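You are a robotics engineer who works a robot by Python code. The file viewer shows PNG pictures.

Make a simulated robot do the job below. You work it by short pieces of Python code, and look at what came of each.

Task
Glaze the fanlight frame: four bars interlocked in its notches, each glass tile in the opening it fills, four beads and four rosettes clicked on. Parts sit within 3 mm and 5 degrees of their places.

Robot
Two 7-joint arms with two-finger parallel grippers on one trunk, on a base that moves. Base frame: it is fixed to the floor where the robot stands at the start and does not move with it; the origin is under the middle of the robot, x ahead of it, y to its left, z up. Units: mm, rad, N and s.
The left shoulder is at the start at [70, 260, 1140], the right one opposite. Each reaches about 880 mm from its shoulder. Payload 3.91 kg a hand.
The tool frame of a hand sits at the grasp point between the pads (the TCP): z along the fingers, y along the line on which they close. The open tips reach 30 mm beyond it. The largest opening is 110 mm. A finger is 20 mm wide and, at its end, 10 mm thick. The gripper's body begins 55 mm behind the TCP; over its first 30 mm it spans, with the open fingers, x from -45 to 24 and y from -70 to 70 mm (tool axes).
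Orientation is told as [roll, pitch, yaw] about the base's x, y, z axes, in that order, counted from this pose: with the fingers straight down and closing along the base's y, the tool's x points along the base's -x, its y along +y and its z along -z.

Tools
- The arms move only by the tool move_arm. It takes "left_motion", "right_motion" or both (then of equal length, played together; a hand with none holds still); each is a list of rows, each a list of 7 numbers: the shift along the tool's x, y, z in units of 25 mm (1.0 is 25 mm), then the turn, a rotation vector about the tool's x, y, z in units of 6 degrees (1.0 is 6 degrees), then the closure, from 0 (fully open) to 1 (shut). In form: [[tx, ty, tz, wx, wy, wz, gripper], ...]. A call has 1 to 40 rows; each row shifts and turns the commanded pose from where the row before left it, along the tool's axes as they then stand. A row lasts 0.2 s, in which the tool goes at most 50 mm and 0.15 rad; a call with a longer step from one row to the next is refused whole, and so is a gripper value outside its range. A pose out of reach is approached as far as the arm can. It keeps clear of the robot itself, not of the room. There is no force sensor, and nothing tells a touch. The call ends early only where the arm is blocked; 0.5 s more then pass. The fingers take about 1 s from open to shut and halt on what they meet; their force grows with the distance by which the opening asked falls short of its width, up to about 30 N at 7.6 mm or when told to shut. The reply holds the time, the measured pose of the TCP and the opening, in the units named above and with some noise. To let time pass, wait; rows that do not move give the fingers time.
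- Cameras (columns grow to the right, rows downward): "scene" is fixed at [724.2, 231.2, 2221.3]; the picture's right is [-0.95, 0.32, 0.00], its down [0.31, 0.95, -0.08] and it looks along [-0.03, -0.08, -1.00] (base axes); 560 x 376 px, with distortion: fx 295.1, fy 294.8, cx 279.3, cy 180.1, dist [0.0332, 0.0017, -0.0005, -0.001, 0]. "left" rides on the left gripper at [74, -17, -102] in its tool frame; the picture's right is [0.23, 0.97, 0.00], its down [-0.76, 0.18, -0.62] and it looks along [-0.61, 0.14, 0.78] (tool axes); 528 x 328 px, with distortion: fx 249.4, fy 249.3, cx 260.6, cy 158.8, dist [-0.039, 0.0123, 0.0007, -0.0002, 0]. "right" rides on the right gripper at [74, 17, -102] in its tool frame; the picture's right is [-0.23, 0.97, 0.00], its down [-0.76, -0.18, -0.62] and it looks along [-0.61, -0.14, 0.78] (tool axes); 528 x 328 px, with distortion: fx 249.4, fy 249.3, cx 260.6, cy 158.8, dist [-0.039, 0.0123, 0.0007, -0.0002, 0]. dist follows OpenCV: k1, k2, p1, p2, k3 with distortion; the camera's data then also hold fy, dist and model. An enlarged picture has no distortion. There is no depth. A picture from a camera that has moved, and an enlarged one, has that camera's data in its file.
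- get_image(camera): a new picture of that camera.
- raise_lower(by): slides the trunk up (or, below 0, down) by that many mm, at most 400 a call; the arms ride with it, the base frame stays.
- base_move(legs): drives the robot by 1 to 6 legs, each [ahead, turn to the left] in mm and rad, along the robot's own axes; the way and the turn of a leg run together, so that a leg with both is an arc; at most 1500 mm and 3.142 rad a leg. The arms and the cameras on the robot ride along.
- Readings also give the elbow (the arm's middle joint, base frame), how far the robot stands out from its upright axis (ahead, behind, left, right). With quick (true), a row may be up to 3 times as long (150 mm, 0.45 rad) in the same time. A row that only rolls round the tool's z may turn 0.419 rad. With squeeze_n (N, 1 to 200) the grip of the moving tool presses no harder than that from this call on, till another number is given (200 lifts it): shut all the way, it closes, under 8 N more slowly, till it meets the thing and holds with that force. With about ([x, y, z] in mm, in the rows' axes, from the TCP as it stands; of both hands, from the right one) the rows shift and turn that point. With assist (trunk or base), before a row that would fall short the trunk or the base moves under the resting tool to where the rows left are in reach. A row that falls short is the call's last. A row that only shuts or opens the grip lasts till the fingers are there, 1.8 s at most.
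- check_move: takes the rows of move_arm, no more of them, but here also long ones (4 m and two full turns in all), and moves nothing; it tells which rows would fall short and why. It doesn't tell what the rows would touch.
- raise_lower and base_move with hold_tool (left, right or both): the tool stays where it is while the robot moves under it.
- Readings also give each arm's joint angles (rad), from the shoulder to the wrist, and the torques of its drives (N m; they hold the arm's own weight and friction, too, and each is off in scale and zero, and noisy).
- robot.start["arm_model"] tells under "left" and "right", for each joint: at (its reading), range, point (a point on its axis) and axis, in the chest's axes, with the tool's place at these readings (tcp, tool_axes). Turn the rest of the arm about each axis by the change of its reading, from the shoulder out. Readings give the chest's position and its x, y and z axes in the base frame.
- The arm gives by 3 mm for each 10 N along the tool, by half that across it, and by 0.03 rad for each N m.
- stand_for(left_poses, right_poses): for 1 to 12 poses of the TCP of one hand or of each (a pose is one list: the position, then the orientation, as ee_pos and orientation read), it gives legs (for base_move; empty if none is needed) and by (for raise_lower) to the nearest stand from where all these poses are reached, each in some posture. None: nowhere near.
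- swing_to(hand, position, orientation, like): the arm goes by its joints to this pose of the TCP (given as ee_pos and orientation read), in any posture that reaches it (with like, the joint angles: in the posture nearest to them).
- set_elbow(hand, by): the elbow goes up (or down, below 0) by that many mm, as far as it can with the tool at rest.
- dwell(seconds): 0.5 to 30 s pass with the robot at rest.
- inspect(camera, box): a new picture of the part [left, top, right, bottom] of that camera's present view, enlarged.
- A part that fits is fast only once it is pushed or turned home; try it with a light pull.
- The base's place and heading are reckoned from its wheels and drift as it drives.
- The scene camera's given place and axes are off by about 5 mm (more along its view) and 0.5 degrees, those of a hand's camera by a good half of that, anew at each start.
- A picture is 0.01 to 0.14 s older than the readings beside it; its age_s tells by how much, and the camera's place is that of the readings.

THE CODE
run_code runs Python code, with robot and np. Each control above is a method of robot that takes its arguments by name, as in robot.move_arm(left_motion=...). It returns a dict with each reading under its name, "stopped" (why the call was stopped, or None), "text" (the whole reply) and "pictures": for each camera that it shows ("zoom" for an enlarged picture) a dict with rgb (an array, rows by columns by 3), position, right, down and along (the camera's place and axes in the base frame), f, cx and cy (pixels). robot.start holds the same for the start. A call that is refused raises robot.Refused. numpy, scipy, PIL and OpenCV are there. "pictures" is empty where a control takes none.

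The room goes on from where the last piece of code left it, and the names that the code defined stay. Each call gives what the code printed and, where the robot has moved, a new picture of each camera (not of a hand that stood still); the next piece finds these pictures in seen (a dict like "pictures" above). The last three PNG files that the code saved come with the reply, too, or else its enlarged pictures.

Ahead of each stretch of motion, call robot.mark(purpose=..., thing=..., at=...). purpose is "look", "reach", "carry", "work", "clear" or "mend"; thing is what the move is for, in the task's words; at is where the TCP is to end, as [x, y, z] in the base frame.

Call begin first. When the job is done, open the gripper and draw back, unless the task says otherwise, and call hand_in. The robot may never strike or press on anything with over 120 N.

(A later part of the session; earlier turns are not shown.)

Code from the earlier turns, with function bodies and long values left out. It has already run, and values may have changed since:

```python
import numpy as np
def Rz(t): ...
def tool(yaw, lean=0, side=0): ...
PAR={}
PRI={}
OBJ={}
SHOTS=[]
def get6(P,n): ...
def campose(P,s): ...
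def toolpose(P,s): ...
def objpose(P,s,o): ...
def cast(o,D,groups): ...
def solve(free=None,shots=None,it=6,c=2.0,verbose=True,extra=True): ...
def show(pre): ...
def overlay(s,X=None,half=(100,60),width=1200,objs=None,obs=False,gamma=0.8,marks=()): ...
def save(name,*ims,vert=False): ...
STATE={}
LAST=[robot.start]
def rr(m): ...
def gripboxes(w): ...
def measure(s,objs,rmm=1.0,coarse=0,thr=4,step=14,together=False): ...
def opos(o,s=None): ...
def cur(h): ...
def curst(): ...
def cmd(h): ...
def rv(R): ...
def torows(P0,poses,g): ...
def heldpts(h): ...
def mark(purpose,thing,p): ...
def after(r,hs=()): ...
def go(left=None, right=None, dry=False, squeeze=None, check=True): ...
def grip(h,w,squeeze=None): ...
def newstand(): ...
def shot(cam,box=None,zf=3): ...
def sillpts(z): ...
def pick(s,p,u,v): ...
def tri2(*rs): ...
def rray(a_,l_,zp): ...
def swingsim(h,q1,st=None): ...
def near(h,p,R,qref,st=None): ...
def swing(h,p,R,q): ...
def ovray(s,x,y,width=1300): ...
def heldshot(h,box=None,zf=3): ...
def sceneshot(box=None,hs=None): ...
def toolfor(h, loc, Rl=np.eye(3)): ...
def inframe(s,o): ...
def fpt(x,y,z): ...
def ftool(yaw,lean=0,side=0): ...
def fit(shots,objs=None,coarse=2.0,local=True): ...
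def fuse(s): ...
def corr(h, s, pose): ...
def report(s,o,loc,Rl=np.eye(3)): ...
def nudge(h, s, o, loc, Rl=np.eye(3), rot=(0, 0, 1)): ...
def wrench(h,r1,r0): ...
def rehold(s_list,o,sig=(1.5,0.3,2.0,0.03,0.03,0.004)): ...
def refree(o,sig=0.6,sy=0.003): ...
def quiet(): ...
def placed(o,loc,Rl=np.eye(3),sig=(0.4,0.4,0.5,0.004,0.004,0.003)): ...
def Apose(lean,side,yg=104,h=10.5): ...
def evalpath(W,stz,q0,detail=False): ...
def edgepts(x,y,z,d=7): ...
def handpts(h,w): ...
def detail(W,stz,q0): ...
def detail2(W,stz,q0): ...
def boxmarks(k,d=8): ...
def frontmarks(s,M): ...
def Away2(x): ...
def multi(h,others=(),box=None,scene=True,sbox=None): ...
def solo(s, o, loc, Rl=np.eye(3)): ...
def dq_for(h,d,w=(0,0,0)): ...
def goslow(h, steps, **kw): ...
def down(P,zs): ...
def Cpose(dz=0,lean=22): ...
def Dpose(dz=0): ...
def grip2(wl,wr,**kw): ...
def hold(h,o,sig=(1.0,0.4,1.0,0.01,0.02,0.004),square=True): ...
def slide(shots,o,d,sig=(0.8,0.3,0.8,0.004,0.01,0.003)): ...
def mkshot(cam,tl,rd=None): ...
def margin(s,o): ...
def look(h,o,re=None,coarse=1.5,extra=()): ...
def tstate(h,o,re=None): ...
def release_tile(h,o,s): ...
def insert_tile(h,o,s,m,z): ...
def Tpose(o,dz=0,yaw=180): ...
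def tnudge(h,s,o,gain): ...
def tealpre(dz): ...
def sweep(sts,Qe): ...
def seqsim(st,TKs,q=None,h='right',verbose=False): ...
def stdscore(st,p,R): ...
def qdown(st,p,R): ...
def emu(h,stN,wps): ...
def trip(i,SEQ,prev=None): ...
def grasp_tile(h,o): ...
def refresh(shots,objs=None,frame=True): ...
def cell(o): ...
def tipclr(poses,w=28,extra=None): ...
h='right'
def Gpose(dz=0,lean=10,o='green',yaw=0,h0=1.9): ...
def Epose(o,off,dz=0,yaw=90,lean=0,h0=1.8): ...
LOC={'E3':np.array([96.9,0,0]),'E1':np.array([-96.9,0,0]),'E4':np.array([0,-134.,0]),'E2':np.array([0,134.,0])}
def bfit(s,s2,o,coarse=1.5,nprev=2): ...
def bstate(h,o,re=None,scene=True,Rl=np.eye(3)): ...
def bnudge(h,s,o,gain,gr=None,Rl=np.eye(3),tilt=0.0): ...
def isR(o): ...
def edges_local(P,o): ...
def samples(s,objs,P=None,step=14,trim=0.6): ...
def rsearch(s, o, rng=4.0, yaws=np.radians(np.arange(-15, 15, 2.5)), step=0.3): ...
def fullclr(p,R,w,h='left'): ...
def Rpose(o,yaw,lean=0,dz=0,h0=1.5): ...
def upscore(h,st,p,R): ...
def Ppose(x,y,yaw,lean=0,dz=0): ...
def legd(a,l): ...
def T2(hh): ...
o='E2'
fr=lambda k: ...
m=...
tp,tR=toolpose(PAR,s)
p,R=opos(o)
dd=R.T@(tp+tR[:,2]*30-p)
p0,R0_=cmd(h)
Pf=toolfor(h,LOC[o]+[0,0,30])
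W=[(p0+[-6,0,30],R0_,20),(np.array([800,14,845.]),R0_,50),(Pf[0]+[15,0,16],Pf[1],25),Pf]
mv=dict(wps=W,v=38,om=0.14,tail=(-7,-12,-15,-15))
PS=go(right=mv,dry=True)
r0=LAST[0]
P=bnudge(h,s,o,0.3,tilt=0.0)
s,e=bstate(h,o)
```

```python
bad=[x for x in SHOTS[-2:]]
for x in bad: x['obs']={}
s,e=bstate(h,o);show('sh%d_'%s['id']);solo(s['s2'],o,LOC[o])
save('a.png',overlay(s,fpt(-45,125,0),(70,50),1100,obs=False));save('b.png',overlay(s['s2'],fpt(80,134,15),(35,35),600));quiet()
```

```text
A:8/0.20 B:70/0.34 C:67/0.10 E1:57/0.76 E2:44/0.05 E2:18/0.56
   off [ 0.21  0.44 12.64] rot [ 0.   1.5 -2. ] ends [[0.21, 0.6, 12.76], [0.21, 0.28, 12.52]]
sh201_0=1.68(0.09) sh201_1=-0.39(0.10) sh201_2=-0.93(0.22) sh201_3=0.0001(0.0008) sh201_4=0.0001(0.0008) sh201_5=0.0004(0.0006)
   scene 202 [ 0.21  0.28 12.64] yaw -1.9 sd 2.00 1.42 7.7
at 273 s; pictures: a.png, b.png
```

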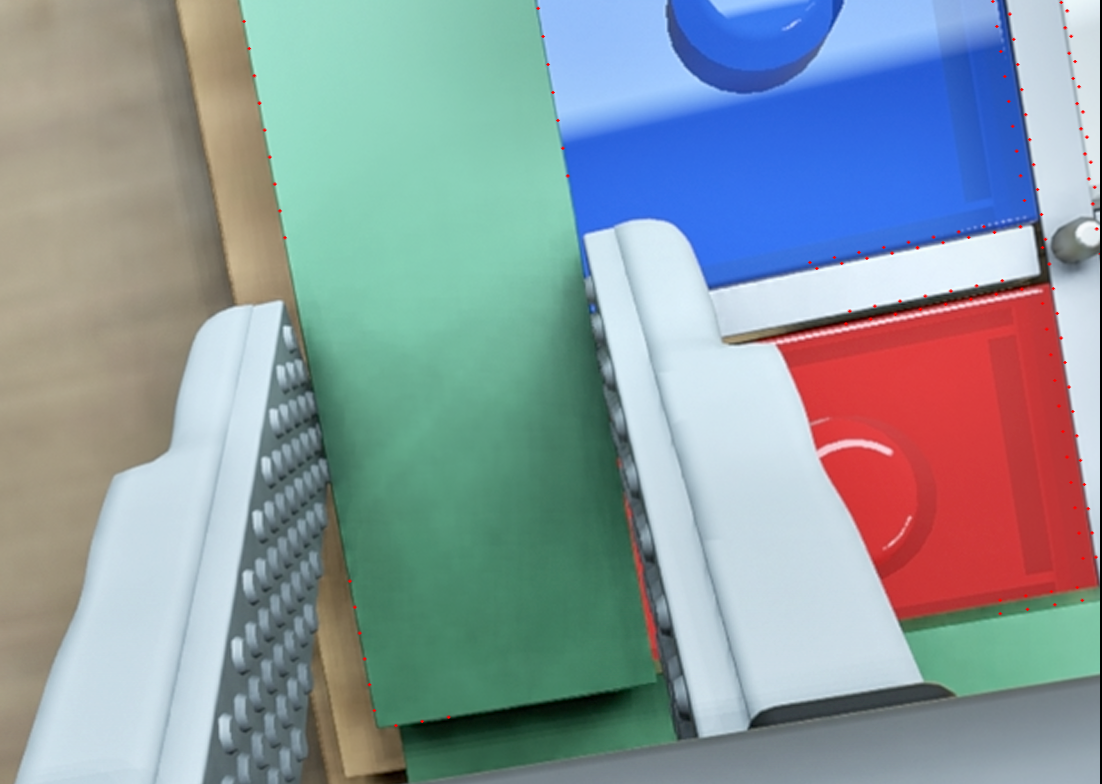

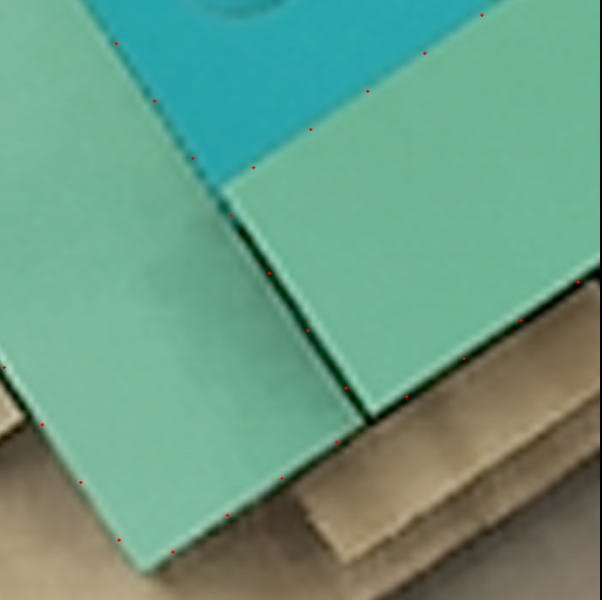

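```python
def bfit(s,s2,o,coarse=2.0,nprev=0):
    fixed=[k for k in s['state'] if k in('F','A','B','C','D') or (k[0]=='E' and s['state'][k][0]=='in' and k!=o)]
    for k in list(s['obs']): s['obs'][k]=np.zeros((0,6))
    key=s['state'][o][1];pre='sh%d_'%s['id']
    for i in range(6): PAR[pre+str(i)]=0;PRI[pre+str(i)]=(0,1.5 if i<3 else PRI[pre+str(i)][1])
    for c,rm in ((coarse,0.5),(0.6,0.5),(0,0.6)):
        m=measure(s,fixed,rm,c,together=True);solve(free=lambda k:k.startswith(pre),shots=[s],verbose=False,extra=False)
    al=[s]+([s2] if s2 else [])
    for c in (1.0,0):
        m=measure(s,fixed,0.6)+' '+measure(s,[o],0.7,c)
        m2=measure(s2,[o],1.2,0) if s2 else ''
        solve(free=lambda k:k.startswith((pre,key)),shots=al,verbose=False,extra=False)
    return m,m2
print(bfit(s,s['s2'],o));report(s,o,LOC[o]);show(('sh%d_'%s['id'],STATE[o][1]))
s_=SHOTS[-6];print(s_['id'],s_['cam'])
save('a.png',overlay(s,fpt(-45,105,0),(80,50),1100,obs=False));save('b.png',overlay(s['s2'],fpt(80,134,15),(35,35),600));quiet()
```

```text
('A:7/0.07 B:68/0.02 C:67/0.14 E1:60/0.05 E2:44/0.05', 'E2:20/0.08')
E2 off [ 0.44  0.17 11.78] rot mrad [ 0.4  2.4 -1.4]
h154E21865_0=-0.03(0.21) h154E21865_1=0.0541(0.0641) h154E21865_2=-0.02(0.21) h154E21865_3=0.0009(0.0042) h154E21865_4=-0.0012(0.0118) h154E21865_5=0.0005(0.0026) sh201_0=1.90(0.08) sh201_1=-0.66(0.09) sh201_2=-1.76(0.20) sh201_3=0.0002(0.0008) sh201_4=-0.0001(0.0008) sh201_5=-0.0001(0.0006)
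197 right
at 273 s; pictures: a.png, b.png
```

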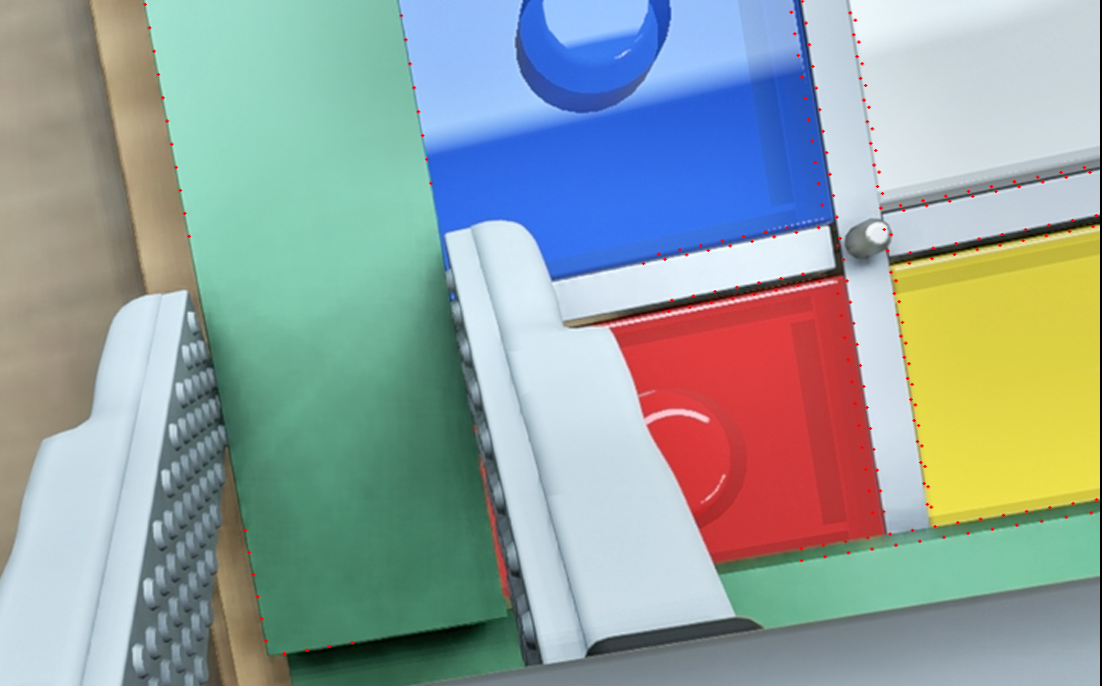

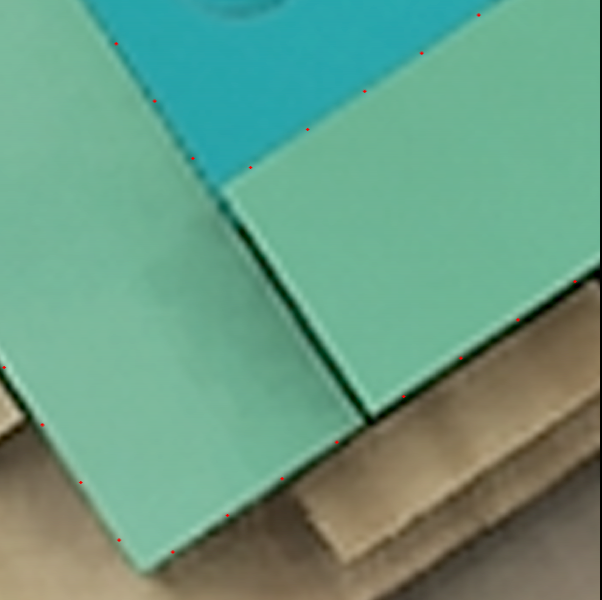

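```python
P=bnudge(h,s,o,0.5,tilt=0.0);r=goslow(h,down(P,[11,9.8,8.3,7.0]));print(wrench(h,r,r0));s,e=bstate(h,o,(0.25,0.1,0.3,0.004,0.03,0.001))
save('b.png',overlay(s['s2'],fpt(80,134,15),(35,35),500),overlay(s,fpt(-70,134,15),(35,35),500));quiet()
```

```text
t=273.8 right at [586.6   0.6 809.8] err [ 0.8  1.2 -0.5] [-0.3  1.4 -2.6] w 31.0 q [ 1.64 -0.06 -2.42  1.59 -1.3  -0.13  1.29] clr 46 trunk
(array([ 0.3, -1.2,  1.5]), array([0.17, 0.34, 0.18]))
  A:4/0.04 B:68/0.02 C:66/0.11 E1:36/0.05 E2:42/0.06 E2:18/0.11
   off [0.65 0.83 7.26] rot [ 0.8  4.4 -1.5] ends [[0.65, 0.95, 7.62], [0.65, 0.71, 6.91]]
at 274 s; pictures: scene, right, b.png
```

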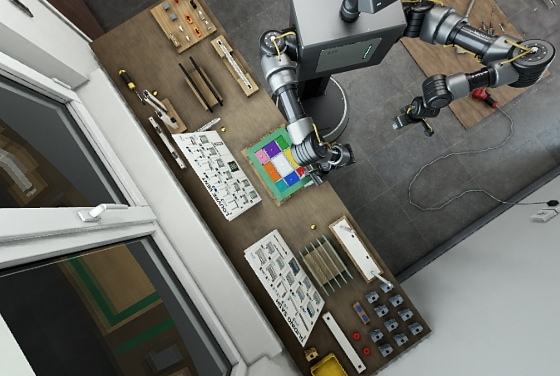

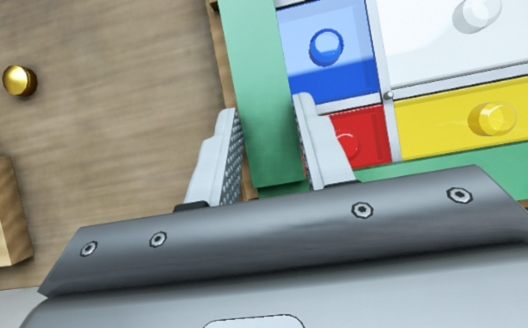

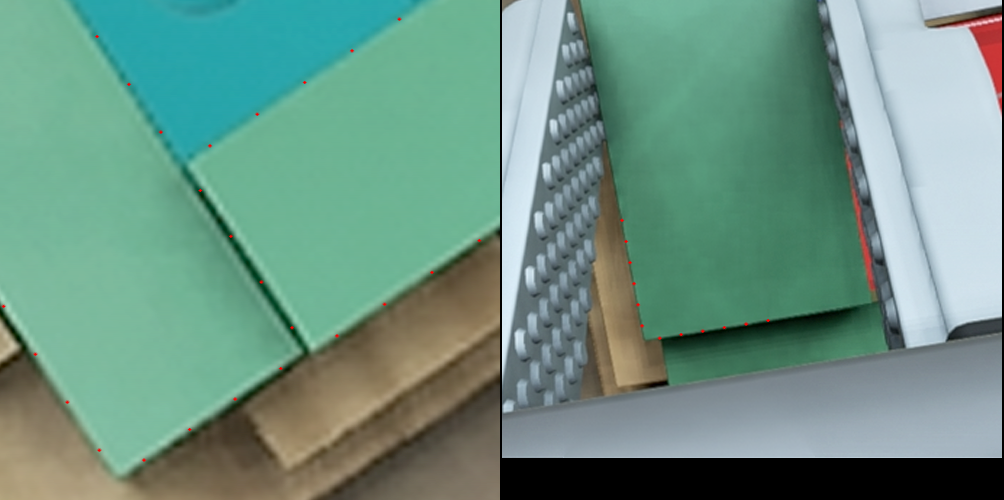

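```python
P=bnudge(h,s,o,0.65,gr=0.3,tilt=0.0);r=goslow(h,down(P,[6.8,5.6,4.0,2.6]));print(wrench(h,r,r0));s,e=bstate(h,o,(0.25,0.1,0.3,0.004,0.03,0.001));quiet()
```

```text
t=274.8 right at [585.   -0.5 804.9] err [-0.5  0.7 -0.7] [-1.9  1.4 -4.2] w 31.0 q [ 1.62 -0.06 -2.42  1.58 -1.3  -0.14  1.29] clr 46 trunk
(array([0.5, 0.1, 1. ]), array([-0.05,  0.3 ,  0.13]))
  B:67/0.03 C:63/0.11 E1:35/0.04 E2:46/0.05 E2:20/0.20
   off [-0.09 -0.22  2.07] rot [-0.4  6.3 -2. ] ends [[-0.09, -0.06, 2.58], [-0.1, -0.38, 1.56]]
at 275 s; pictures: scene, right
```

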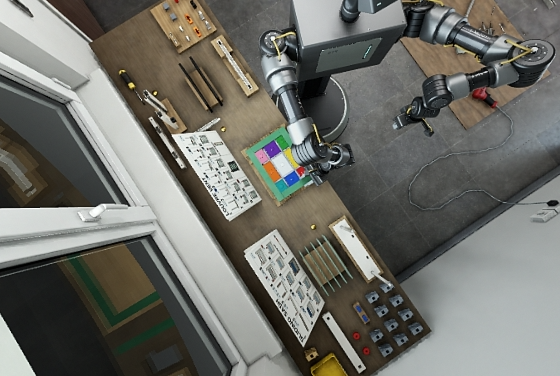

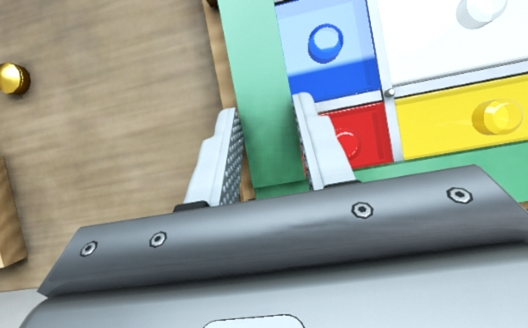

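```python
mark('work','short bead',toolfor(h,LOC[o])[0])
P=bnudge(h,s,o,0.3,tilt=0.0);r=goslow(h,down(P,[0.6,-1.4,-3.4,-5.2,-5.8]));print(wrench(h,r,r0));s,e=bstate(h,o,(0.2,0.1,0.5,0.004,0.03,0.002));z1=inframe(s,o)[0][2]
if z1<1.6:
    r=goslow(h,down(P,[-2.5,1,2.8,3.5]));print(wrench(h,r,r0));s,e=bstate(h,o,(0.2,0.1,0.5,0.004,0.03,0.002))
save('b.png',overlay(s['s2'],fpt(80,134,15),(35,35),500),overlay(s,fpt(-70,134,15),(35,35),500));quiet()
```

```text
t=276.0 right at [584.8   0.7 802.8] err [-0.7  1.9  5.1] [ 3.  -4.6 -2.3] w 31.0 q [ 1.61 -0.07 -2.42  1.57 -1.3  -0.14  1.29] clr 45 trunk
(array([ 2.1, -1.7, 11.9]), array([0.49, 0.35, 0.39]))
  B:65/0.00 C:63/0.10 E1:33/0.03 E2:50/0.05 E2:20/0.14
   off [ 0.23 -0.08  0.15] rot [ 4.1 -3.1 -0.3] ends [[0.23, -0.05, -0.1], [0.23, -0.11, 0.41]]
 t=277.0 right at [584.3   0.6 807.2] err [-1.1  1.8  0.2] [ 0.6  2.4 -3.1] w 31.0 q [ 1.63 -0.06 -2.42  1.58 -1.31 -0.14  1.29] clr 46 trunk
(array([-1.8,  2.6, -4.2]), array([-0.33, -1.1 , -0.29]))
  A:1/0.04 B:66/0.03 C:64/0.11 E1:40/0.03 E2:46/0.04 E2:20/0.11
   off [-0.19 -0.33  4.26] rot [ 2.5  1.6 -1. ] ends [[-0.19, -0.25, 4.39], [-0.19, -0.41, 4.14]]
at 277 s; pictures: scene, b.png
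```

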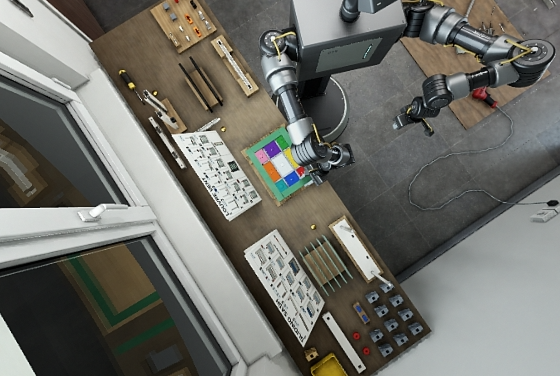

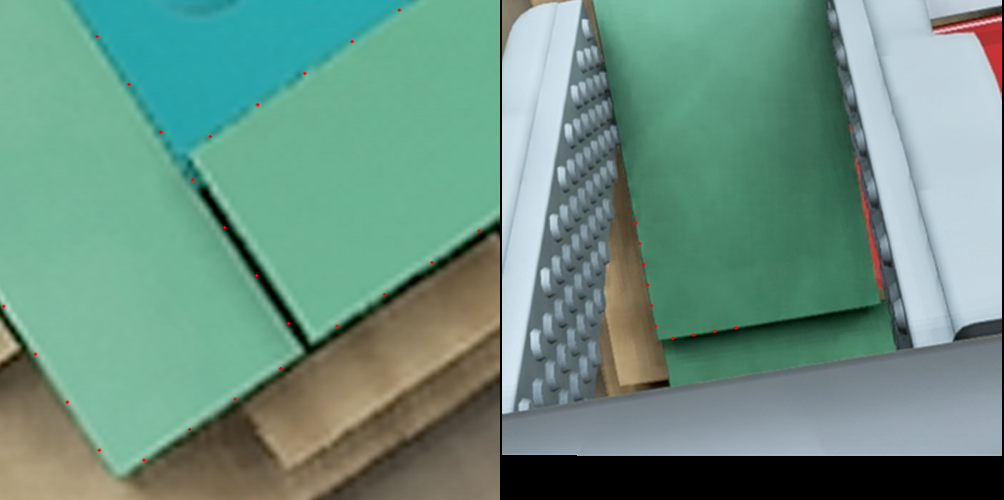

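```python
mark('work','short bead',toolfor(h,LOC[o])[0])
P=bnudge(h,s,o,0.5,tilt=0.0);r=goslow(h,down(P,[7,9.3,9.3,7.2]));s,e=bstate(h,o,(0.2,0.1,0.4,0.004,0.03,0.002));r0=LAST[0];quiet()
```

```text
t=278.2 right at [586.    1.  810.8] err [0.5 2.  0.8] [-1.1  2.4 -4.7] w 31.0 q [ 1.63 -0.06 -2.41  1.59 -1.31 -0.13  1.29] clr 46 trunk
  A:4/0.03 B:68/0.01 C:66/0.12 E1:58/0.05 E2:44/0.04 E2:18/0.10
   off [0.24 0.44 7.93] rot [ 0.9 -0.9 -1.3] ends [[0.24, 0.54, 7.86], [0.24, 0.33, 8.0]]
at 278 s; pictures: scene, right
```

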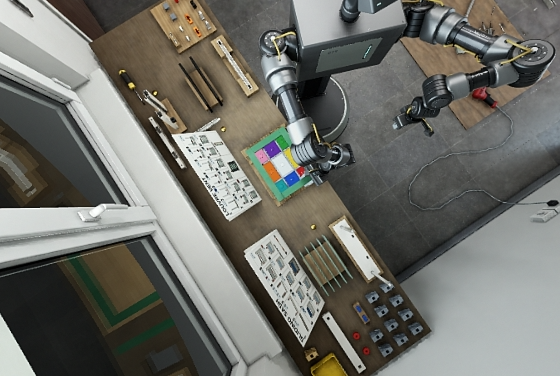

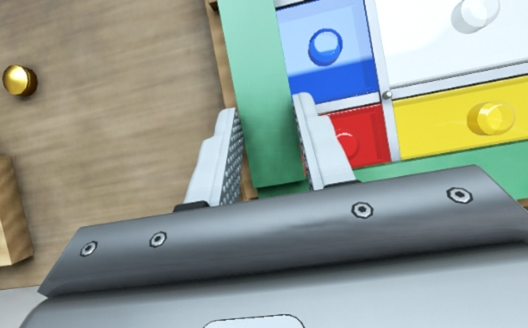

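```python
P=bnudge(h,s,o,0.5,gr=0.3,tilt=0.0);r=goslow(h,down(P,[6.4,4.8,3.2,2.0]));print(wrench(h,r,r0));s,e=bstate(h,o,(0.2,0.1,0.3,0.004,0.03,0.001))
if e[:,2].max()<3.6:
    P=bnudge(h,s,o,0.3,tilt=0.0);r=goslow(h,down(P,[0,-2.5,-5,-7.5,-9,-9]));print(wrench(h,r,r0));s,e=bstate(h,o,(0.3,0.1,0.6,0.004,0.03,0.002));print(STATE[o][2]+get6(PAR,STATE[o][1])[:3])
save('b.png',overlay(s['s2'],fpt(80,134,15),(35,35),500),overlay(s,fpt(-70,134,15),(35,35),500));quiet()
```

```text
t=279.2 right at [584.1  -0.8 806.2] err [-1.3  0.5  2.2] [-1.1  2.4 -5.1] w 31.0 q [ 1.62 -0.06 -2.42  1.58 -1.31 -0.14  1.29] clr 46 trunk
(array([-0. ,  1.6, -1.5]), array([-0.41, -0.24, -0.19]))
  B:65/0.03 C:63/0.11 E1:34/0.04 E2:50/0.03 E2:20/0.15
   off [-0.04  0.15  1.98] rot [ 2.2  0.6 -1.5] ends [[-0.04, 0.28, 2.03], [-0.04, 0.03, 1.93]]
 t=280.5 right at [584.3  -0.8 803. ] err [-1.1  0.5  9.9] [-0.3 -9.6  2. ] w 31.0 q [ 1.61 -0.07 -2.42  1.56 -1.31 -0.15  1.28] clr 45 trunk
(array([ 1.1,  0.4, 15.8]), array([-0.39, -0.72, -0.22]))
  B:65/0.03 C:63/0.11 E1:9/0.03 E2:50/0.05 E2:23/0.22
   off [0.38 0.03 0.04] rot [ 2.4 -2.8  7.1] ends [[0.39, -0.55, -0.19], [0.38, 0.6, 0.26]]
[27.18  0.12 59.24]
at 281 s; pictures: scene, right, b.png
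```

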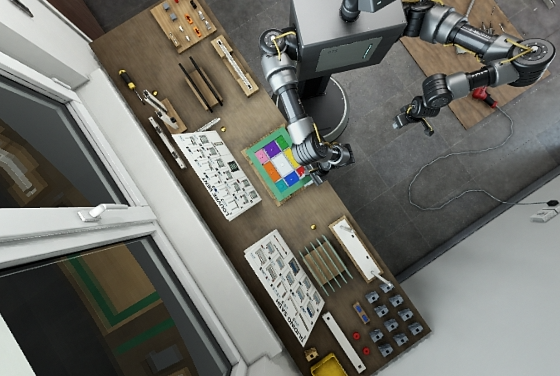

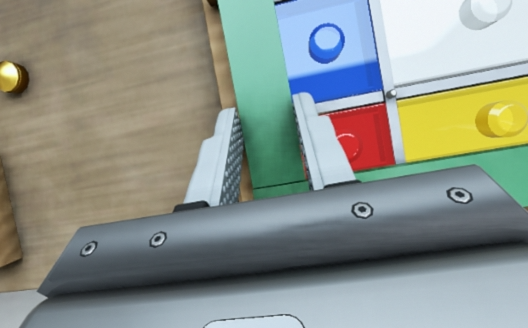

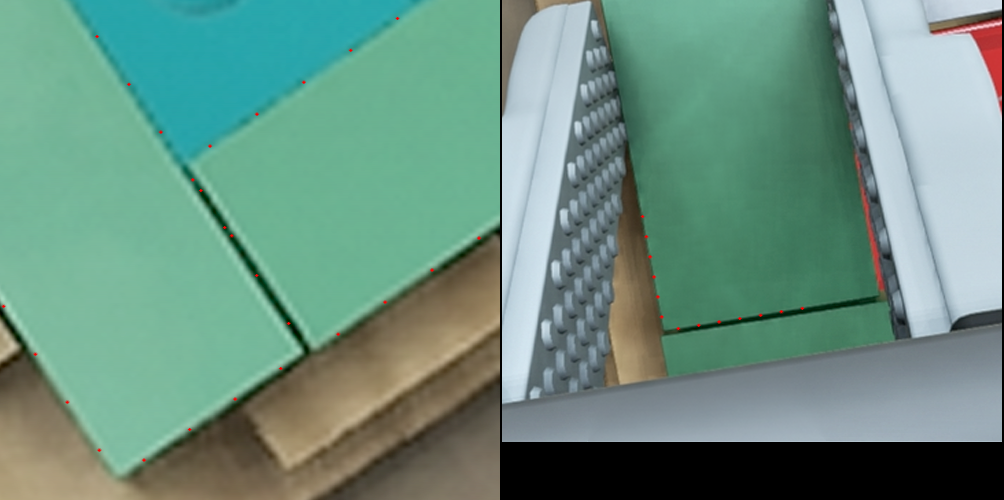

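```python
r=goslow(h,down(P,[-5.5,-2,0.8,2.4]));print(wrench(h,r,r0));s,e=bstate(h,o,(0.3,0.1,0.6,0.004,0.03,0.002));print(STATE[o][2]+get6(PAR,STATE[o][1])[:3])
save('b.png',overlay(s['s2'],fpt(80,134,15),(35,35),500),overlay(s,fpt(-70,134,15),(35,35),500));quiet()
```

```text
t=281.6 right at [584.6  -0.8 803.3] err [-0.8  0.5 -1.2] [1.4 0.4 4.2] w 31.0 q [ 1.62 -0.06 -2.42  1.58 -1.31 -0.15  1.29] clr 46 trunk
(array([ -1.1,   3.5, -11.3]), array([-0.56, -1.21, -0.36]))
  B:65/0.01 C:63/0.09 E1:12/0.04 E2:45/0.03 E2:23/0.20
   off [ 0.3   0.03 -0.19] rot [2.5 7.4 7.7] ends [[0.3, -0.59, 0.4], [0.29, 0.64, -0.78]]
[27.16  0.11 59.23]
at 282 s; pictures: scene, b.png
```

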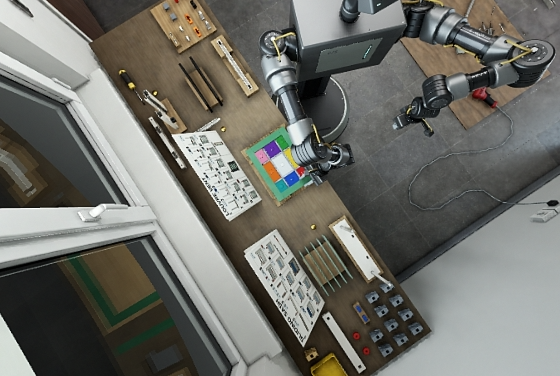

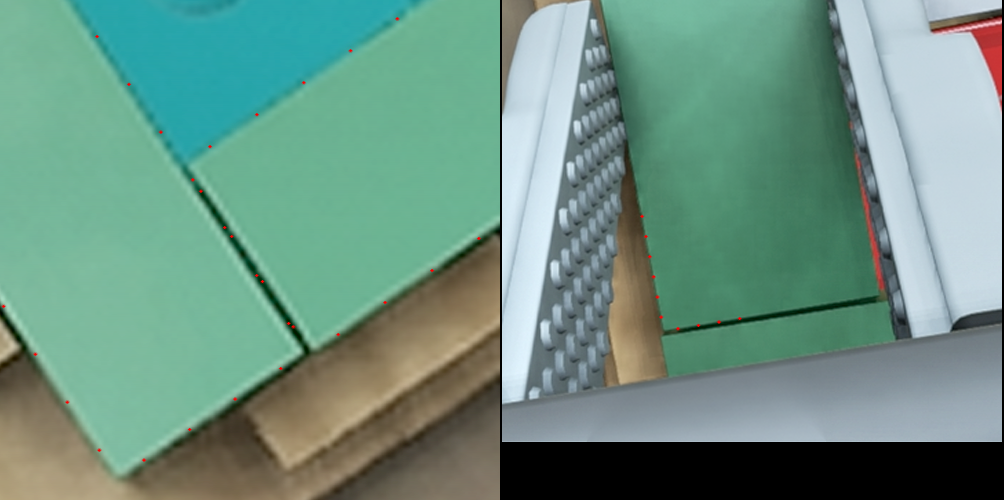

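```python
ids={x['id']:x for x in SHOTS}
PINS={'P1':('D',-40,-49),'P2':('D',32,-49),'P3':('C',-40,61),'P4':('C',32,61)}
print(np.round(np.array(OBJ['C'](PAR))[-3:],2))
rec=[x for x in SHOTS if x['id']>=135 and x['cam']=='right' and any(len(v) for k,v in x['obs'].items() if k in 'ABCD')]
def pinw(s,n,z): b,x,y=PINS[n];Ft,FR=objpose(PAR,s,'F');return Ft+FR@np.array([x,y,z])
VIS={};ims=[]
for n in PINS:
    L=[]
    for x in rec:
        t,R=campose(PAR,x);C=(pinw(x,n,7)-t)@R;u=C[:2]/C[2]
        if abs(u[0])<0.95 and -0.56<u[1]<0.15:
            g=[(*toolpose(PAR,x),gripboxes(x['w']))]+[(*objpose(PAR,x,k),np.array(OBJ[k](PAR),float)) for k in x['state'] if x['state'][k][0]=='held']
            if (cast(t,np.array([pinw(x,n,7)-t,pinw(x,n,0)-t]),g)[0]>1).all(): L.append(x['id'])
    VIS[n]=L;print(n,L)
```

```text
[[-80.4  -48.69  -7.95   7.95   0.     3.6 ]
 [-31.47  23.28  -7.95   7.95   0.     3.6 ]
 [ 40.5   80.4   -7.95   7.95   0.     3.6 ]]
P1 [135, 136, 137, 138, 142, 143, 144, 145, 146, 180, 183, 185, 187, 189, 191]
P2 [135, 136, 137, 138, 150, 152, 154, 156, 158, 160, 162, 167, 169, 171, 173, 175, 178, 183, 185, 187, 189, 191]
P3 [142, 143, 178, 197, 201, 203, 205, 207, 209, 211, 213, 215, 217]
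P4 [135, 136, 178]
at 282 s; pictures: none, as the robot has not moved
```

```python
def pinmarks(s,n,dx=0,dy=0):
    b,x,y=PINS[n];Ft,FR=objpose(PAR,s,'F');a=np.radians(np.arange(0,360,45))
    return [np.c_[x+dx+r_*np.cos(a),y+dy+r_*np.sin(a),z+0*a]@FR.T+Ft for r_,z in ((2.5,0),(0.01,7))]
sel={'P1':[138,146,180,191],'P2':[138,162,175,191],'P3':[142,178,197,217],'P4':[135,136,178]};rows=[]
s2=sceneshot()
for n,L in sel.items():
    im=[overlay(ids[i],pinw(ids[i],n,4),(8,8),280,objs=[],marks=pinmarks(ids[i],n),gamma=0.7) for i in L]+[overlay(s2,pinw(s2,n,4),(8,8),280,objs=[],marks=pinmarks(s2,n))]
    rows.append(np.hstack(im))
save('a.png',*rows,vert=True);quiet()
```

```text
at 282 s; pictures: a.png
```

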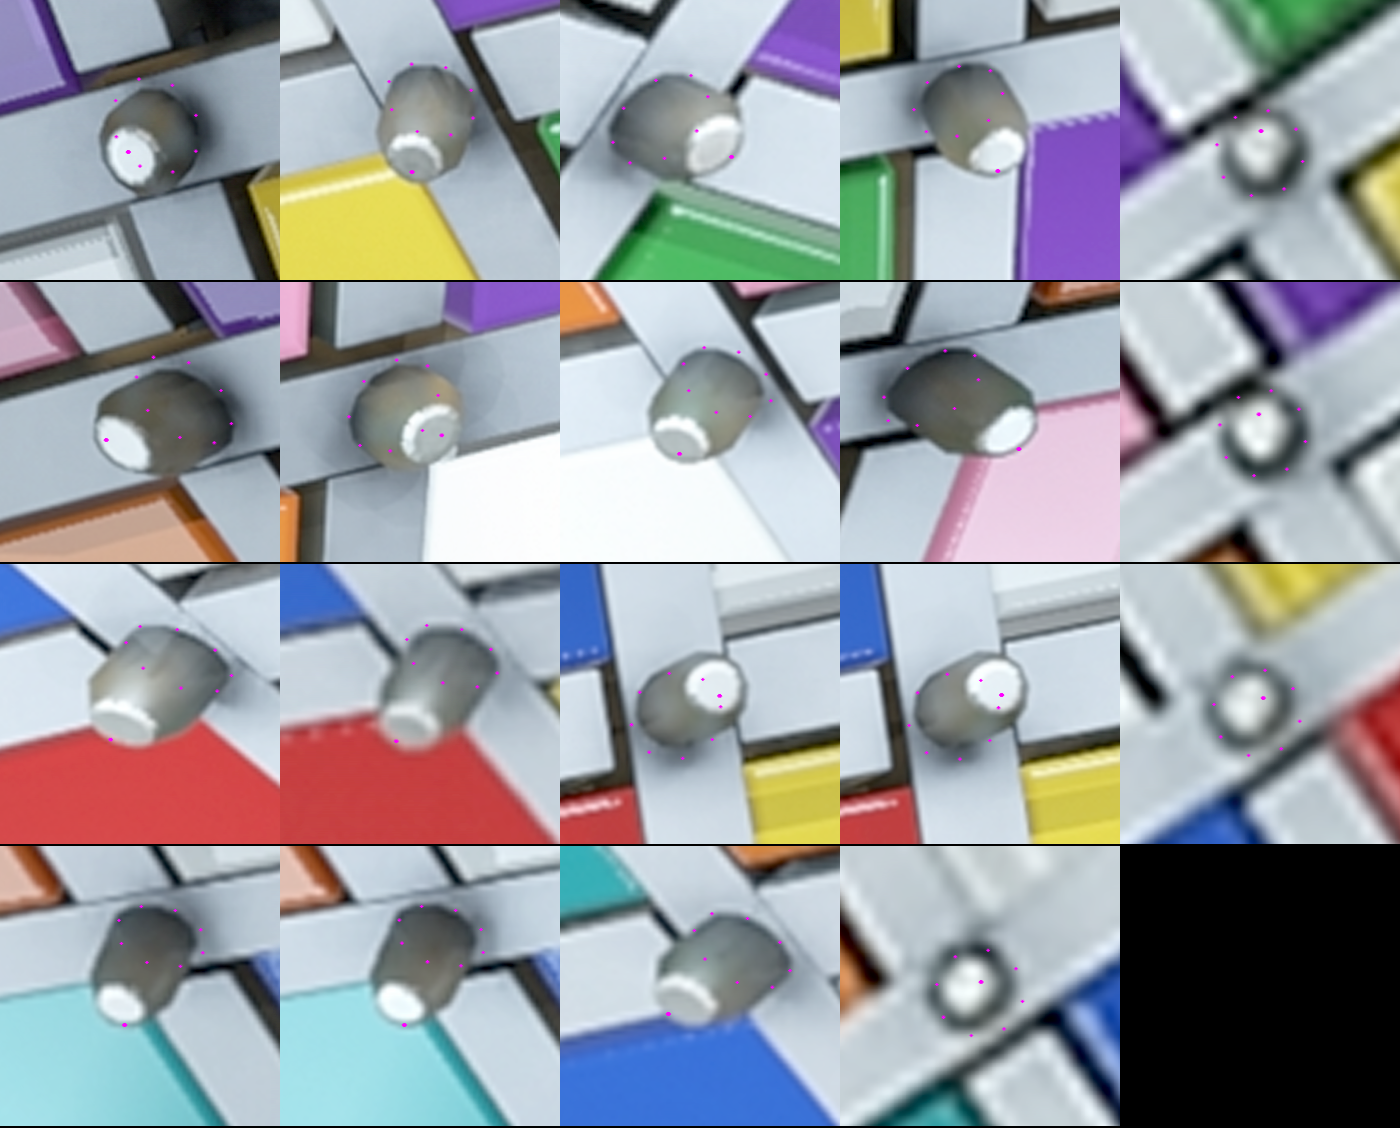

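```python
PIX={'P1':[(131,155),(135,154),(153,145),(156,151),(143,147)],'P2':[(123,158),(150,151),(120,158),(166,147),(143,146)],'P3':[(125,156),(128,158),(154,121),(155,122),(129,138)],'P4':[(120,156),(120,156),(128,154),(125,137)]}
PIN={}
for n,L in sel.items():
    A_=np.zeros((3,3));b_=np.zeros(3);rays=[]
    for x,(u,v) in zip([ids[i] for i in L]+[s2],PIX[n]):
        t,R=campose(PAR,x);C=(pinw(x,n,4)-t)@R;sc=140/(8/C[2]);d=R@np.r_[C[:2]/C[2]+(np.array([u,v])-140)/sc,1];Ft,FR=objpose(PAR,x,'F');d=FR.T@d;d/=np.linalg.norm(d);o_=FR.T@(t-Ft);M=np.eye(3)-np.outer(d,d);A_+=M;b_+=M@o_;rays.append((o_,d))
    X=np.linalg.solve(A_,b_);print(n,np.round(X,2),[np.round((o_+d*(5.7-o_[2])/d[2])[:2],2).tolist() for o_,d in rays]);PIN[n]=np.r_[X[:2],0]
st=curst()
for ln in (-16,-19,-22):
    Pr=Rpose('R1',266,ln);print(ln,upscore('right',st,*Pr)[0],upscore('right',st,*Rpose('R1',266,ln,50))[0],fullclr(*Pr,36,'right'),[int(upscore('right',st,*Ppose(x,y,yw,ln,dz))[0]) for x,y in ((-40,61),(32,61)) for yw in (266,206) for dz in (0,35)])
```

```text
P1 [-39.77 -48.67   5.56] [[-39.7, -48.62], [-39.77, -49.1], [-39.88, -48.59], [-39.67, -48.65], [-39.73, -48.32]]
P2 [ 32.12 -48.57   5.67] [[32.21, -48.58], [32.09, -48.82], [32.08, -48.53], [32.07, -48.49], [32.15, -48.37]]
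P3 [-39.48  60.67   5.81] [[-39.8, 60.66], [-39.82, 60.77], [-39.26, 60.72], [-39.34, 60.74], [-39.36, 60.67]]
P4 [32.38 60.43  5.77] [[32.4, 60.44], [32.38, 60.43], [32.01, 60.59], [32.72, 60.5]]
-16 26.07277754749613 66.98165102021767 (37.6, 'lbase') [84, 70, 59, 59, 105, 92, 67, 59]
-19 58.88353296119257 76.73094156687785 (38.3, 'lbase') [79, 64, 55, 52, 101, 88, 59, 59]
-22 75.11555408781659 85.4672775601324 (39.0, 'lbase') [74, 59, 45, 45, 96, 83, 59, 53]
at 282 s; pictures: none, as the robot has not moved
```

```python
PIN['P1'][:2]=(-39.75,-48.6);PIN['P3'][:2]=(-39.45,60.7);PIN['P4'][:2]=(32.45,60.5)
def Rpose(o,yaw,lean=0,dz=0,h0=1.5):
    p,R=opos(o);Q=tool(yaw,lean);sh=-np.clip(lean/4.5,-4,4)*tool(yaw)[:,0];return np.r_[p[:2],PAR['zt']+h0+10*abs(np.sin(np.radians(lean)))+dz]+sh-Q[:,2]*30,Q
s=[x for x in SHOTS if x['cam']=='right'][-1];t,R=inframe(s,'E2');mark('clear','short bead',cur(h)[0]+[0,0,45]);r=grip(h,40);placed('E2',[t[0]+0,t[1],0.4],Rz(0.004),sig=(0.4,0.4,0.5,0.004,0.004,0.004))
o='R1';p0,R0_=cmd(h);Pg=Rpose(o,266,-18,h0=2.2)
W=[(p0+[-8,0,38],R0_,22),(np.array([640,130,850.]),tool(235,-24),60),(Pg[0]+[0,-6,35],Pg[1],25),Pg]
mv=dict(wps=W,v=42,om=0.14,vend=0.2)
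PS=go(right=mv,dry=True);c=min(fullclr(*P,40,'right') for P in PS['right']);print(c);assert c[0]>20
mark('reach','rosette',Pg[0]);r=go(right=mv)
def rcheck(h,o,search=False):
    s=shot(h);pre='sh%d_'%s['id']
    if search: print(rsearch(s,o,5.))
    else: print(rsearch(s,o,3.5,np.radians([-5,-2.5,0,2.5,5])))
    n=s['state'][o][1];PRI[n+'z']=(0.,0.7);PRI[n+'a']=(PAR[n+'a'],3);PRI[n+'l']=(PAR[n+'l'],3)
    for c in (0.8,0): m=measure(s,[o],0.7,c);solve(free=lambda k:k.startswith(n),shots=[s],verbose=False,extra=False)
    tp,tR=toolpose(PAR,s);p,R=opos(o);d=tR.T@(p+[0,0,5]-tp);yw=np.degrees(np.arctan2(tR[1,1],tR[0,1])-PAR[n+'y']);yw=(yw+15)%30-15
    low=min((tp+tR@[k,0,30])[2] for k in (-10,10))-p[2]
    print(m,'rosette mid in tool',np.round(d,2),'facet off %.1f deg'%yw,'lowest tip over its base %.2f'%low);show(n);return s,d,yw,low
s,d,yw,low=rcheck(h,o)
save('a.png',overlay(s,opos(o)[0]+[0,0,6],(45,35),900,objs=[o]));quiet()
```

```text
t=282.5 right at [585.8   1.  805.2] err [0.4 2.4 0.7] [0.6 2.4 4.6] w 40.3 q [ 1.62 -0.06 -2.41  1.58 -1.31 -0.14  1.28] clr 46 trunk
 right 15 rows; arm 46 trunk@0; hand 36 slats@14; ikerr 0.1; jm 0.05; q [ 1.42  0.06 -2.52  0.55 -0.5   0.48 -0.88]
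 check: every row is in reach
(34.1, 'lbase')
 right 15 rows; arm 46 trunk@0; hand 36 slats@14; ikerr 0.1; jm 0.05; q [ 1.42  0.06 -2.52  0.55 -0.5   0.48 -0.88]
 t=286.2 right at [683.1 207.2 775.6] err [-0.7  0.   0.5] [-0.7  2.1  0.4] w 40.3 q [ 1.37  0.04 -2.34  0.42 -0.66  0.46 -1.09] clr 57 trunk
[ 2.92 -0.8  -0.5   0.04]
R1:30/0.10 rosette mid in tool [-5.21  0.4  30.4 ] facet off -0.2 deg lowest tip over its base 3.90
R1.a=683.36(0.07) R1.l=211.78(0.09) R1.y=-0.0655(0.0247) R1.z=-0.81(0.36)
at 286 s; pictures: scene, right, a.png
```

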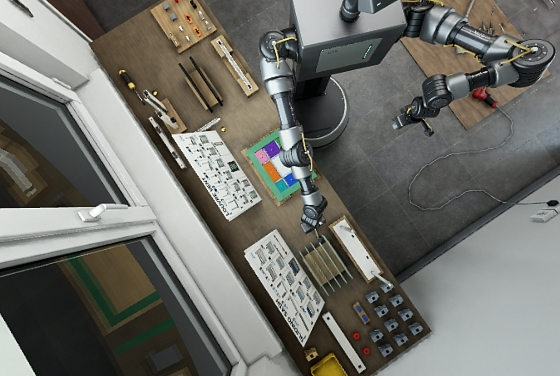

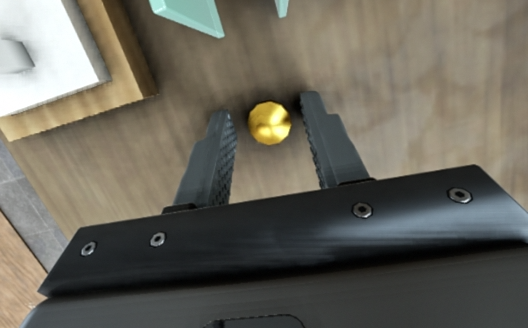

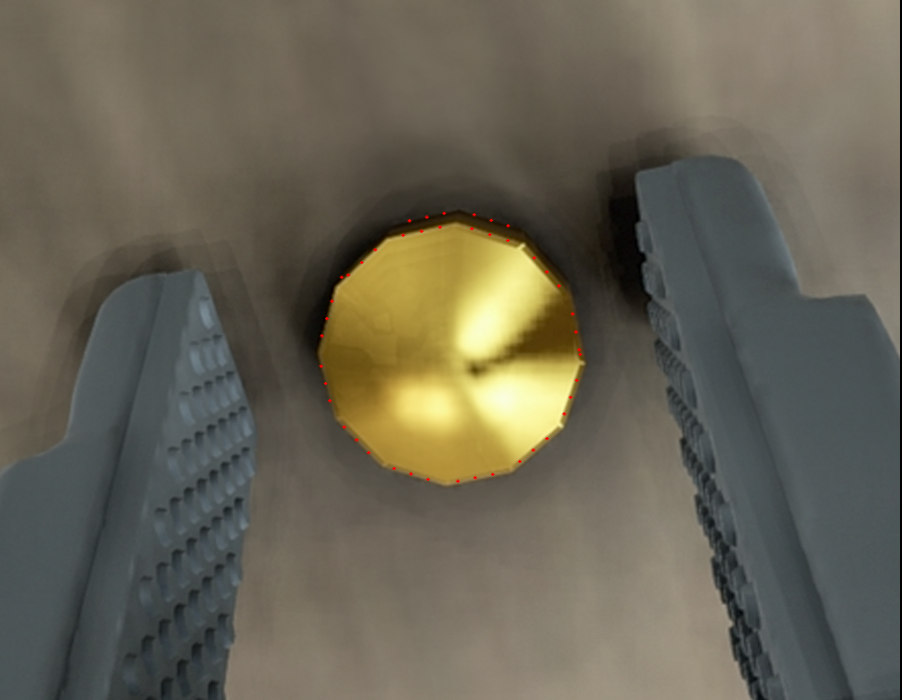

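```python
P=cmd(h);r=goslow(h,[(P[0]+[0,0,-1.4],P[1])]);r=grip(h,0)
def rhold(h,o):
    hold(h,o,(1.5,0.5,1.0,0.01,0.02,0.05),square=False);s=shot(h);key=STATE[o][1]
    for c in (2.5,0.6,0): m=measure(s,[o],0.7,c);solve(free=lambda k:k.startswith(key),shots=[s],verbose=False,extra=False)
    print(m);show(key);k=STATE[o];v=get6(PAR,key);print('held at',k[2]+v[:3]);return s
s=rhold(h,o)
save('a.png',overlay(s,objpose(PAR,s,o)[0]+[0,0,6],(35,28),900,objs=[o]));quiet()
```

```text
t=286.9 right at [682.2 209.5 775.1] err [-1.5  2.4  1.4] [ 4.3  0.8 -0.9] w 40.3 q [ 1.37  0.04 -2.35  0.4  -0.65  0.47 -1.08] clr 55 trunk
 t=287.4 right at [682.3 209.6 775. ] err [-1.4  2.4  1.3] [-0.8  0.2 -2.2] w 24.7 q [ 1.36  0.04 -2.35  0.39 -0.65  0.47 -1.08] clr 55 trunk
R1:18/0.10
h167R1_0=0.90(0.33) h167R1_1=-1.11(0.13) h167R1_2=0.34(0.43) h167R1_3=-0.0021(0.0096) h167R1_4=-0.0229(0.0157) h167R1_5=-0.0090(0.0265)
held at [-7.58 -0.21 33.94]
at 287 s; pictures: scene, right, a.png
```

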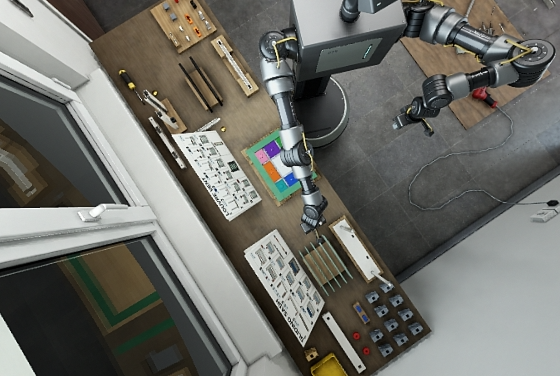

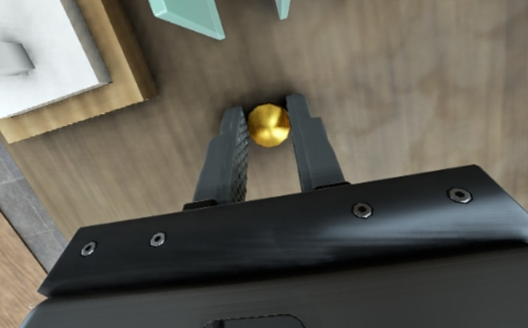

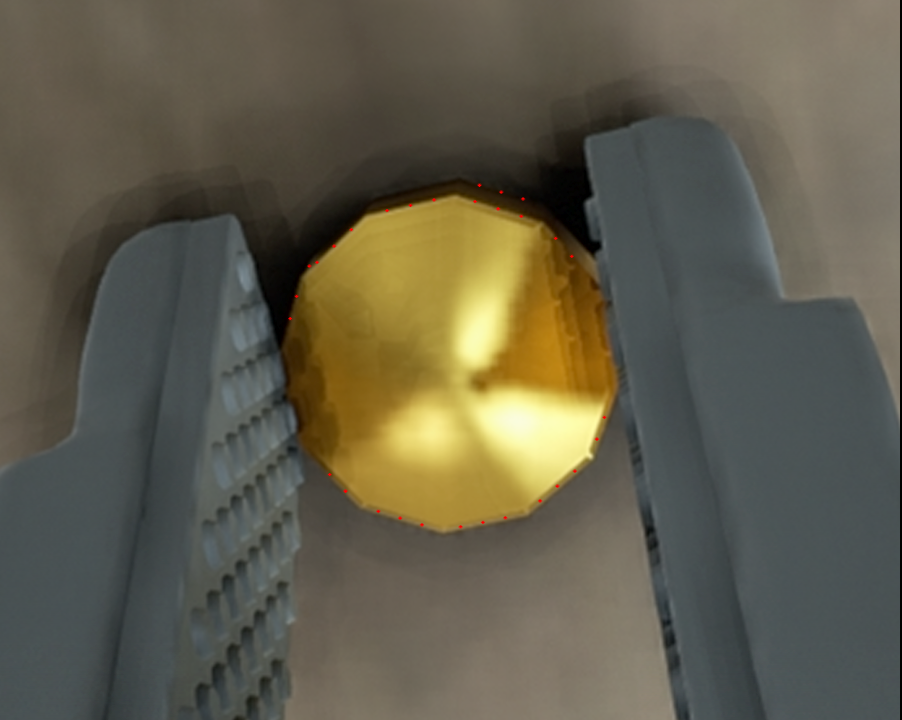

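```python
def tighten(o,s):
    key=STATE[o][1]
    for i in (3,4): PRI[key+str(i)]=(0.,0.004)
    for c in (0,0): m=measure(s,[o],0.6,c);solve(free=lambda k:k.startswith(key),shots=[s],verbose=False,extra=False)
    k=STATE[o];v=get6(PAR,key);print(m,'held at',k[2]+v[:3])
tighten(o,s)
def rstate(h,o,re=None,scene=False):
    s=shot(h)
    if re: rehold([s],o,re)
    fixed=[k for k in s['state'] if k in('F','A','B','C','D') or (k[0]=='E' and s['state'][k][0]=='in')];key=s['state'][o][1];pre='sh%d_'%s['id']
    for i in range(3): PRI[pre+str(i)]=(0,1.5)
    for c,rm in ((3.0,0.5),(0.6,0.5),(0,0.6)):
        m=measure(s,fixed,rm,c,together=True);solve(free=lambda k:k.startswith(pre),shots=[s],verbose=False,extra=False)
    for c in (0.8,0): m=measure(s,fixed,0.6)+' '+measure(s,[o],0.6,c);solve(free=lambda k:k.startswith((pre,key)),shots=[s],verbose=False,extra=False)
    t,R=inframe(s,o);k=STATE[o];print('  ',m,'\n   off',np.round(t-LOC[o],2),'tilt',np.round(R[:2,2]*1e3,1),'held',np.round(k[2]+get6(PAR,key)[:3],2),'sh',np.round(get6(PAR,pre)[:3],1));return s,t-LOC[o]
LOC[o]=PIN['P3'];p0,R0_=cmd(h);Pf=toolfor(h,LOC[o]+[0,0,24])
W=[(p0+[0,-4,45],R0_,25),(np.array([640,60,850.]),Pf[1],60),(Pf[0]+[2,8,18],Pf[1],20),Pf]
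mv=dict(wps=W,v=42,om=0.14,tail=(-7,-12,-14.5,-14.5))
PS=go(right=mv,dry=True);c=min(fullclr(*P,26,'right') for P in PS['right']);print(c,[round(min((heldpts(h)@R.T+p)[:,2])) for p,R in PS['right']]);assert c[0]>20
mark('carry','rosette',toolfor(h,LOC[o])[0]);r=go(right=mv)
s,e=rstate(h,o)
save('a.png',overlay(s,fpt(*LOC[o]),(90,60),1200));quiet()
```

```text
R1:20/0.08 held at [-7.26 -0.19 33.73]
 right 15 rows; arm 63 trunk@0; hand 38 slats@0; ikerr 0.1; jm 0.30; q [ 1.54  0.72 -2.11  2.12 -0.88 -0.55 -0.69]
 check: every row is in reach
(36.8, 'slats') [755, 781, 793, 801, 808, 813, 814, 813, 812, 803, 793, 786, 781, 778, 778]
 right 15 rows; arm 63 trunk@0; hand 38 slats@0; ikerr 0.1; jm 0.30; q [ 1.54  0.72 -2.11  2.12 -0.88 -0.55 -0.69]
 t=290.7 right at [602.3 -76.9 814.2] err [-0.1  0.4  1.4] [ 0.6 -2.  -0.1] w 24.6 q [ 1.56  0.71 -2.15  2.11 -0.84 -0.55 -0.69] clr 145 trunk
   A:57/0.04 B:20/0.09 C:53/0.03 E1:64/0.05 E2:63/0.04 E3:52/0.19 R1:21/0.05 
   off [0.5  0.52 9.06] tilt [-1.4 -2.1] held [-7.19 -0.11 33.48] sh [ 0.6 -0.2 -1.6]
at 291 s; pictures: scene, right, a.png
```

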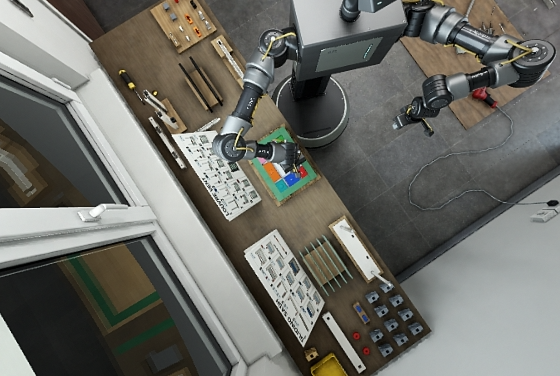

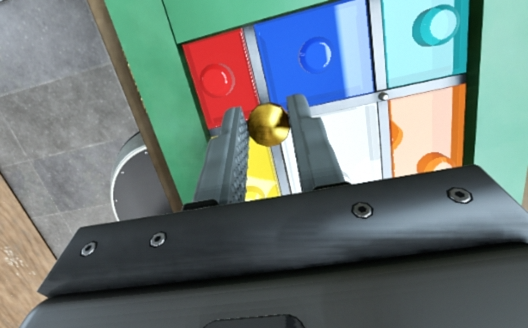

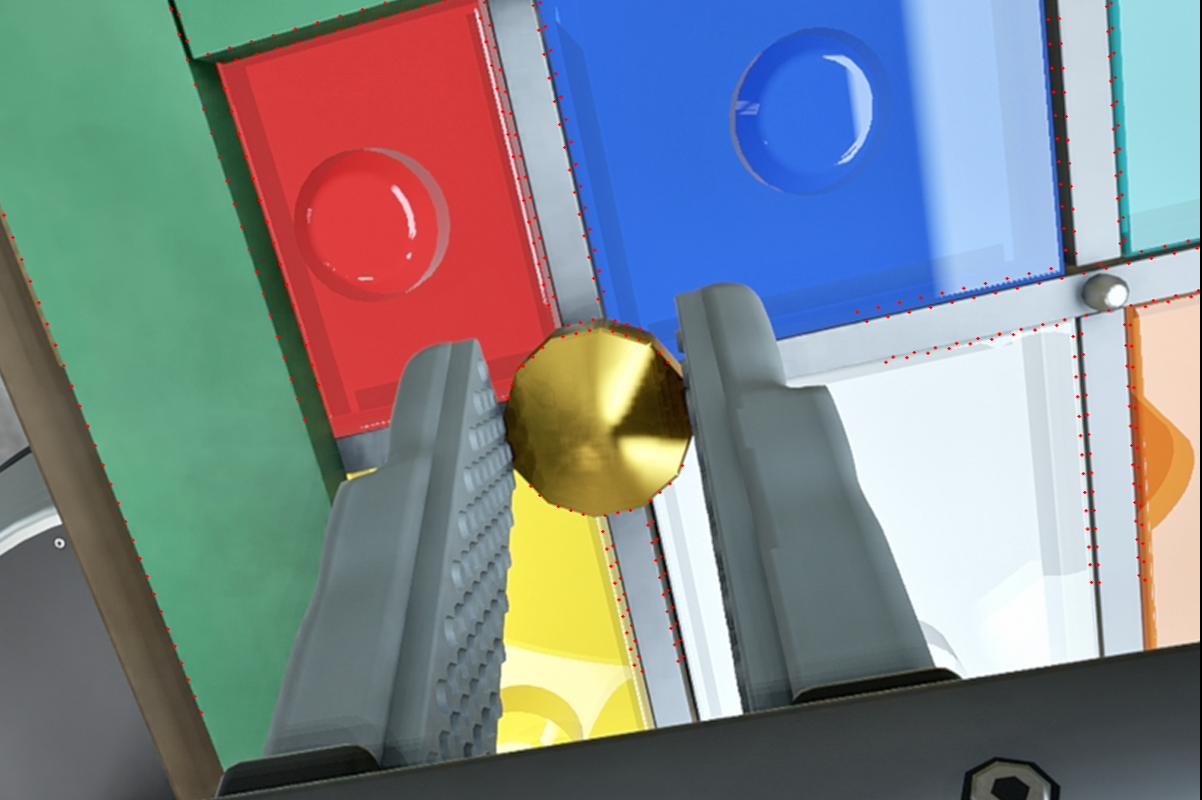

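```python
def rnudge(h,s,o,gain):
    t,R=inframe(s,o);c=LOC[o];return nudge(h,s,o,np.r_[t[:2]+gain*(c[:2]-t[:2]),0],rot=(0,0,0))
r0=LAST[0];P=rnudge(h,s,o,0.55);r=goslow(h,down(P,[7.8,6.2,4.4,2.6]));print(wrench(h,r,r0));s,e=rstate(h,o,(0.2,0.1,0.3,0.004,0.01,0.01));quiet()
```

```text
t=291.8 right at [601.6 -75.6 806.7] err [-0.6  2.   0.3] [ 0.7 -0.1 -0.5] w 24.6 q [ 1.54  0.71 -2.15  2.1  -0.83 -0.56 -0.71] clr 144 trunk
(array([ 1.9, -1.9,  0.7]), array([0.37, 0.48, 0.15]))
   A:54/0.04 B:19/0.07 C:54/0.03 E1:65/0.12 E2:59/0.04 E3:51/0.20 R1:21/0.04 
   off [0.1  0.38 2.75] tilt [-0.7  1.3] held [-7.19 -0.12 33.47] sh [ 0.5 -0.4 -1.7]
at 292 s; pictures: scene, right
```

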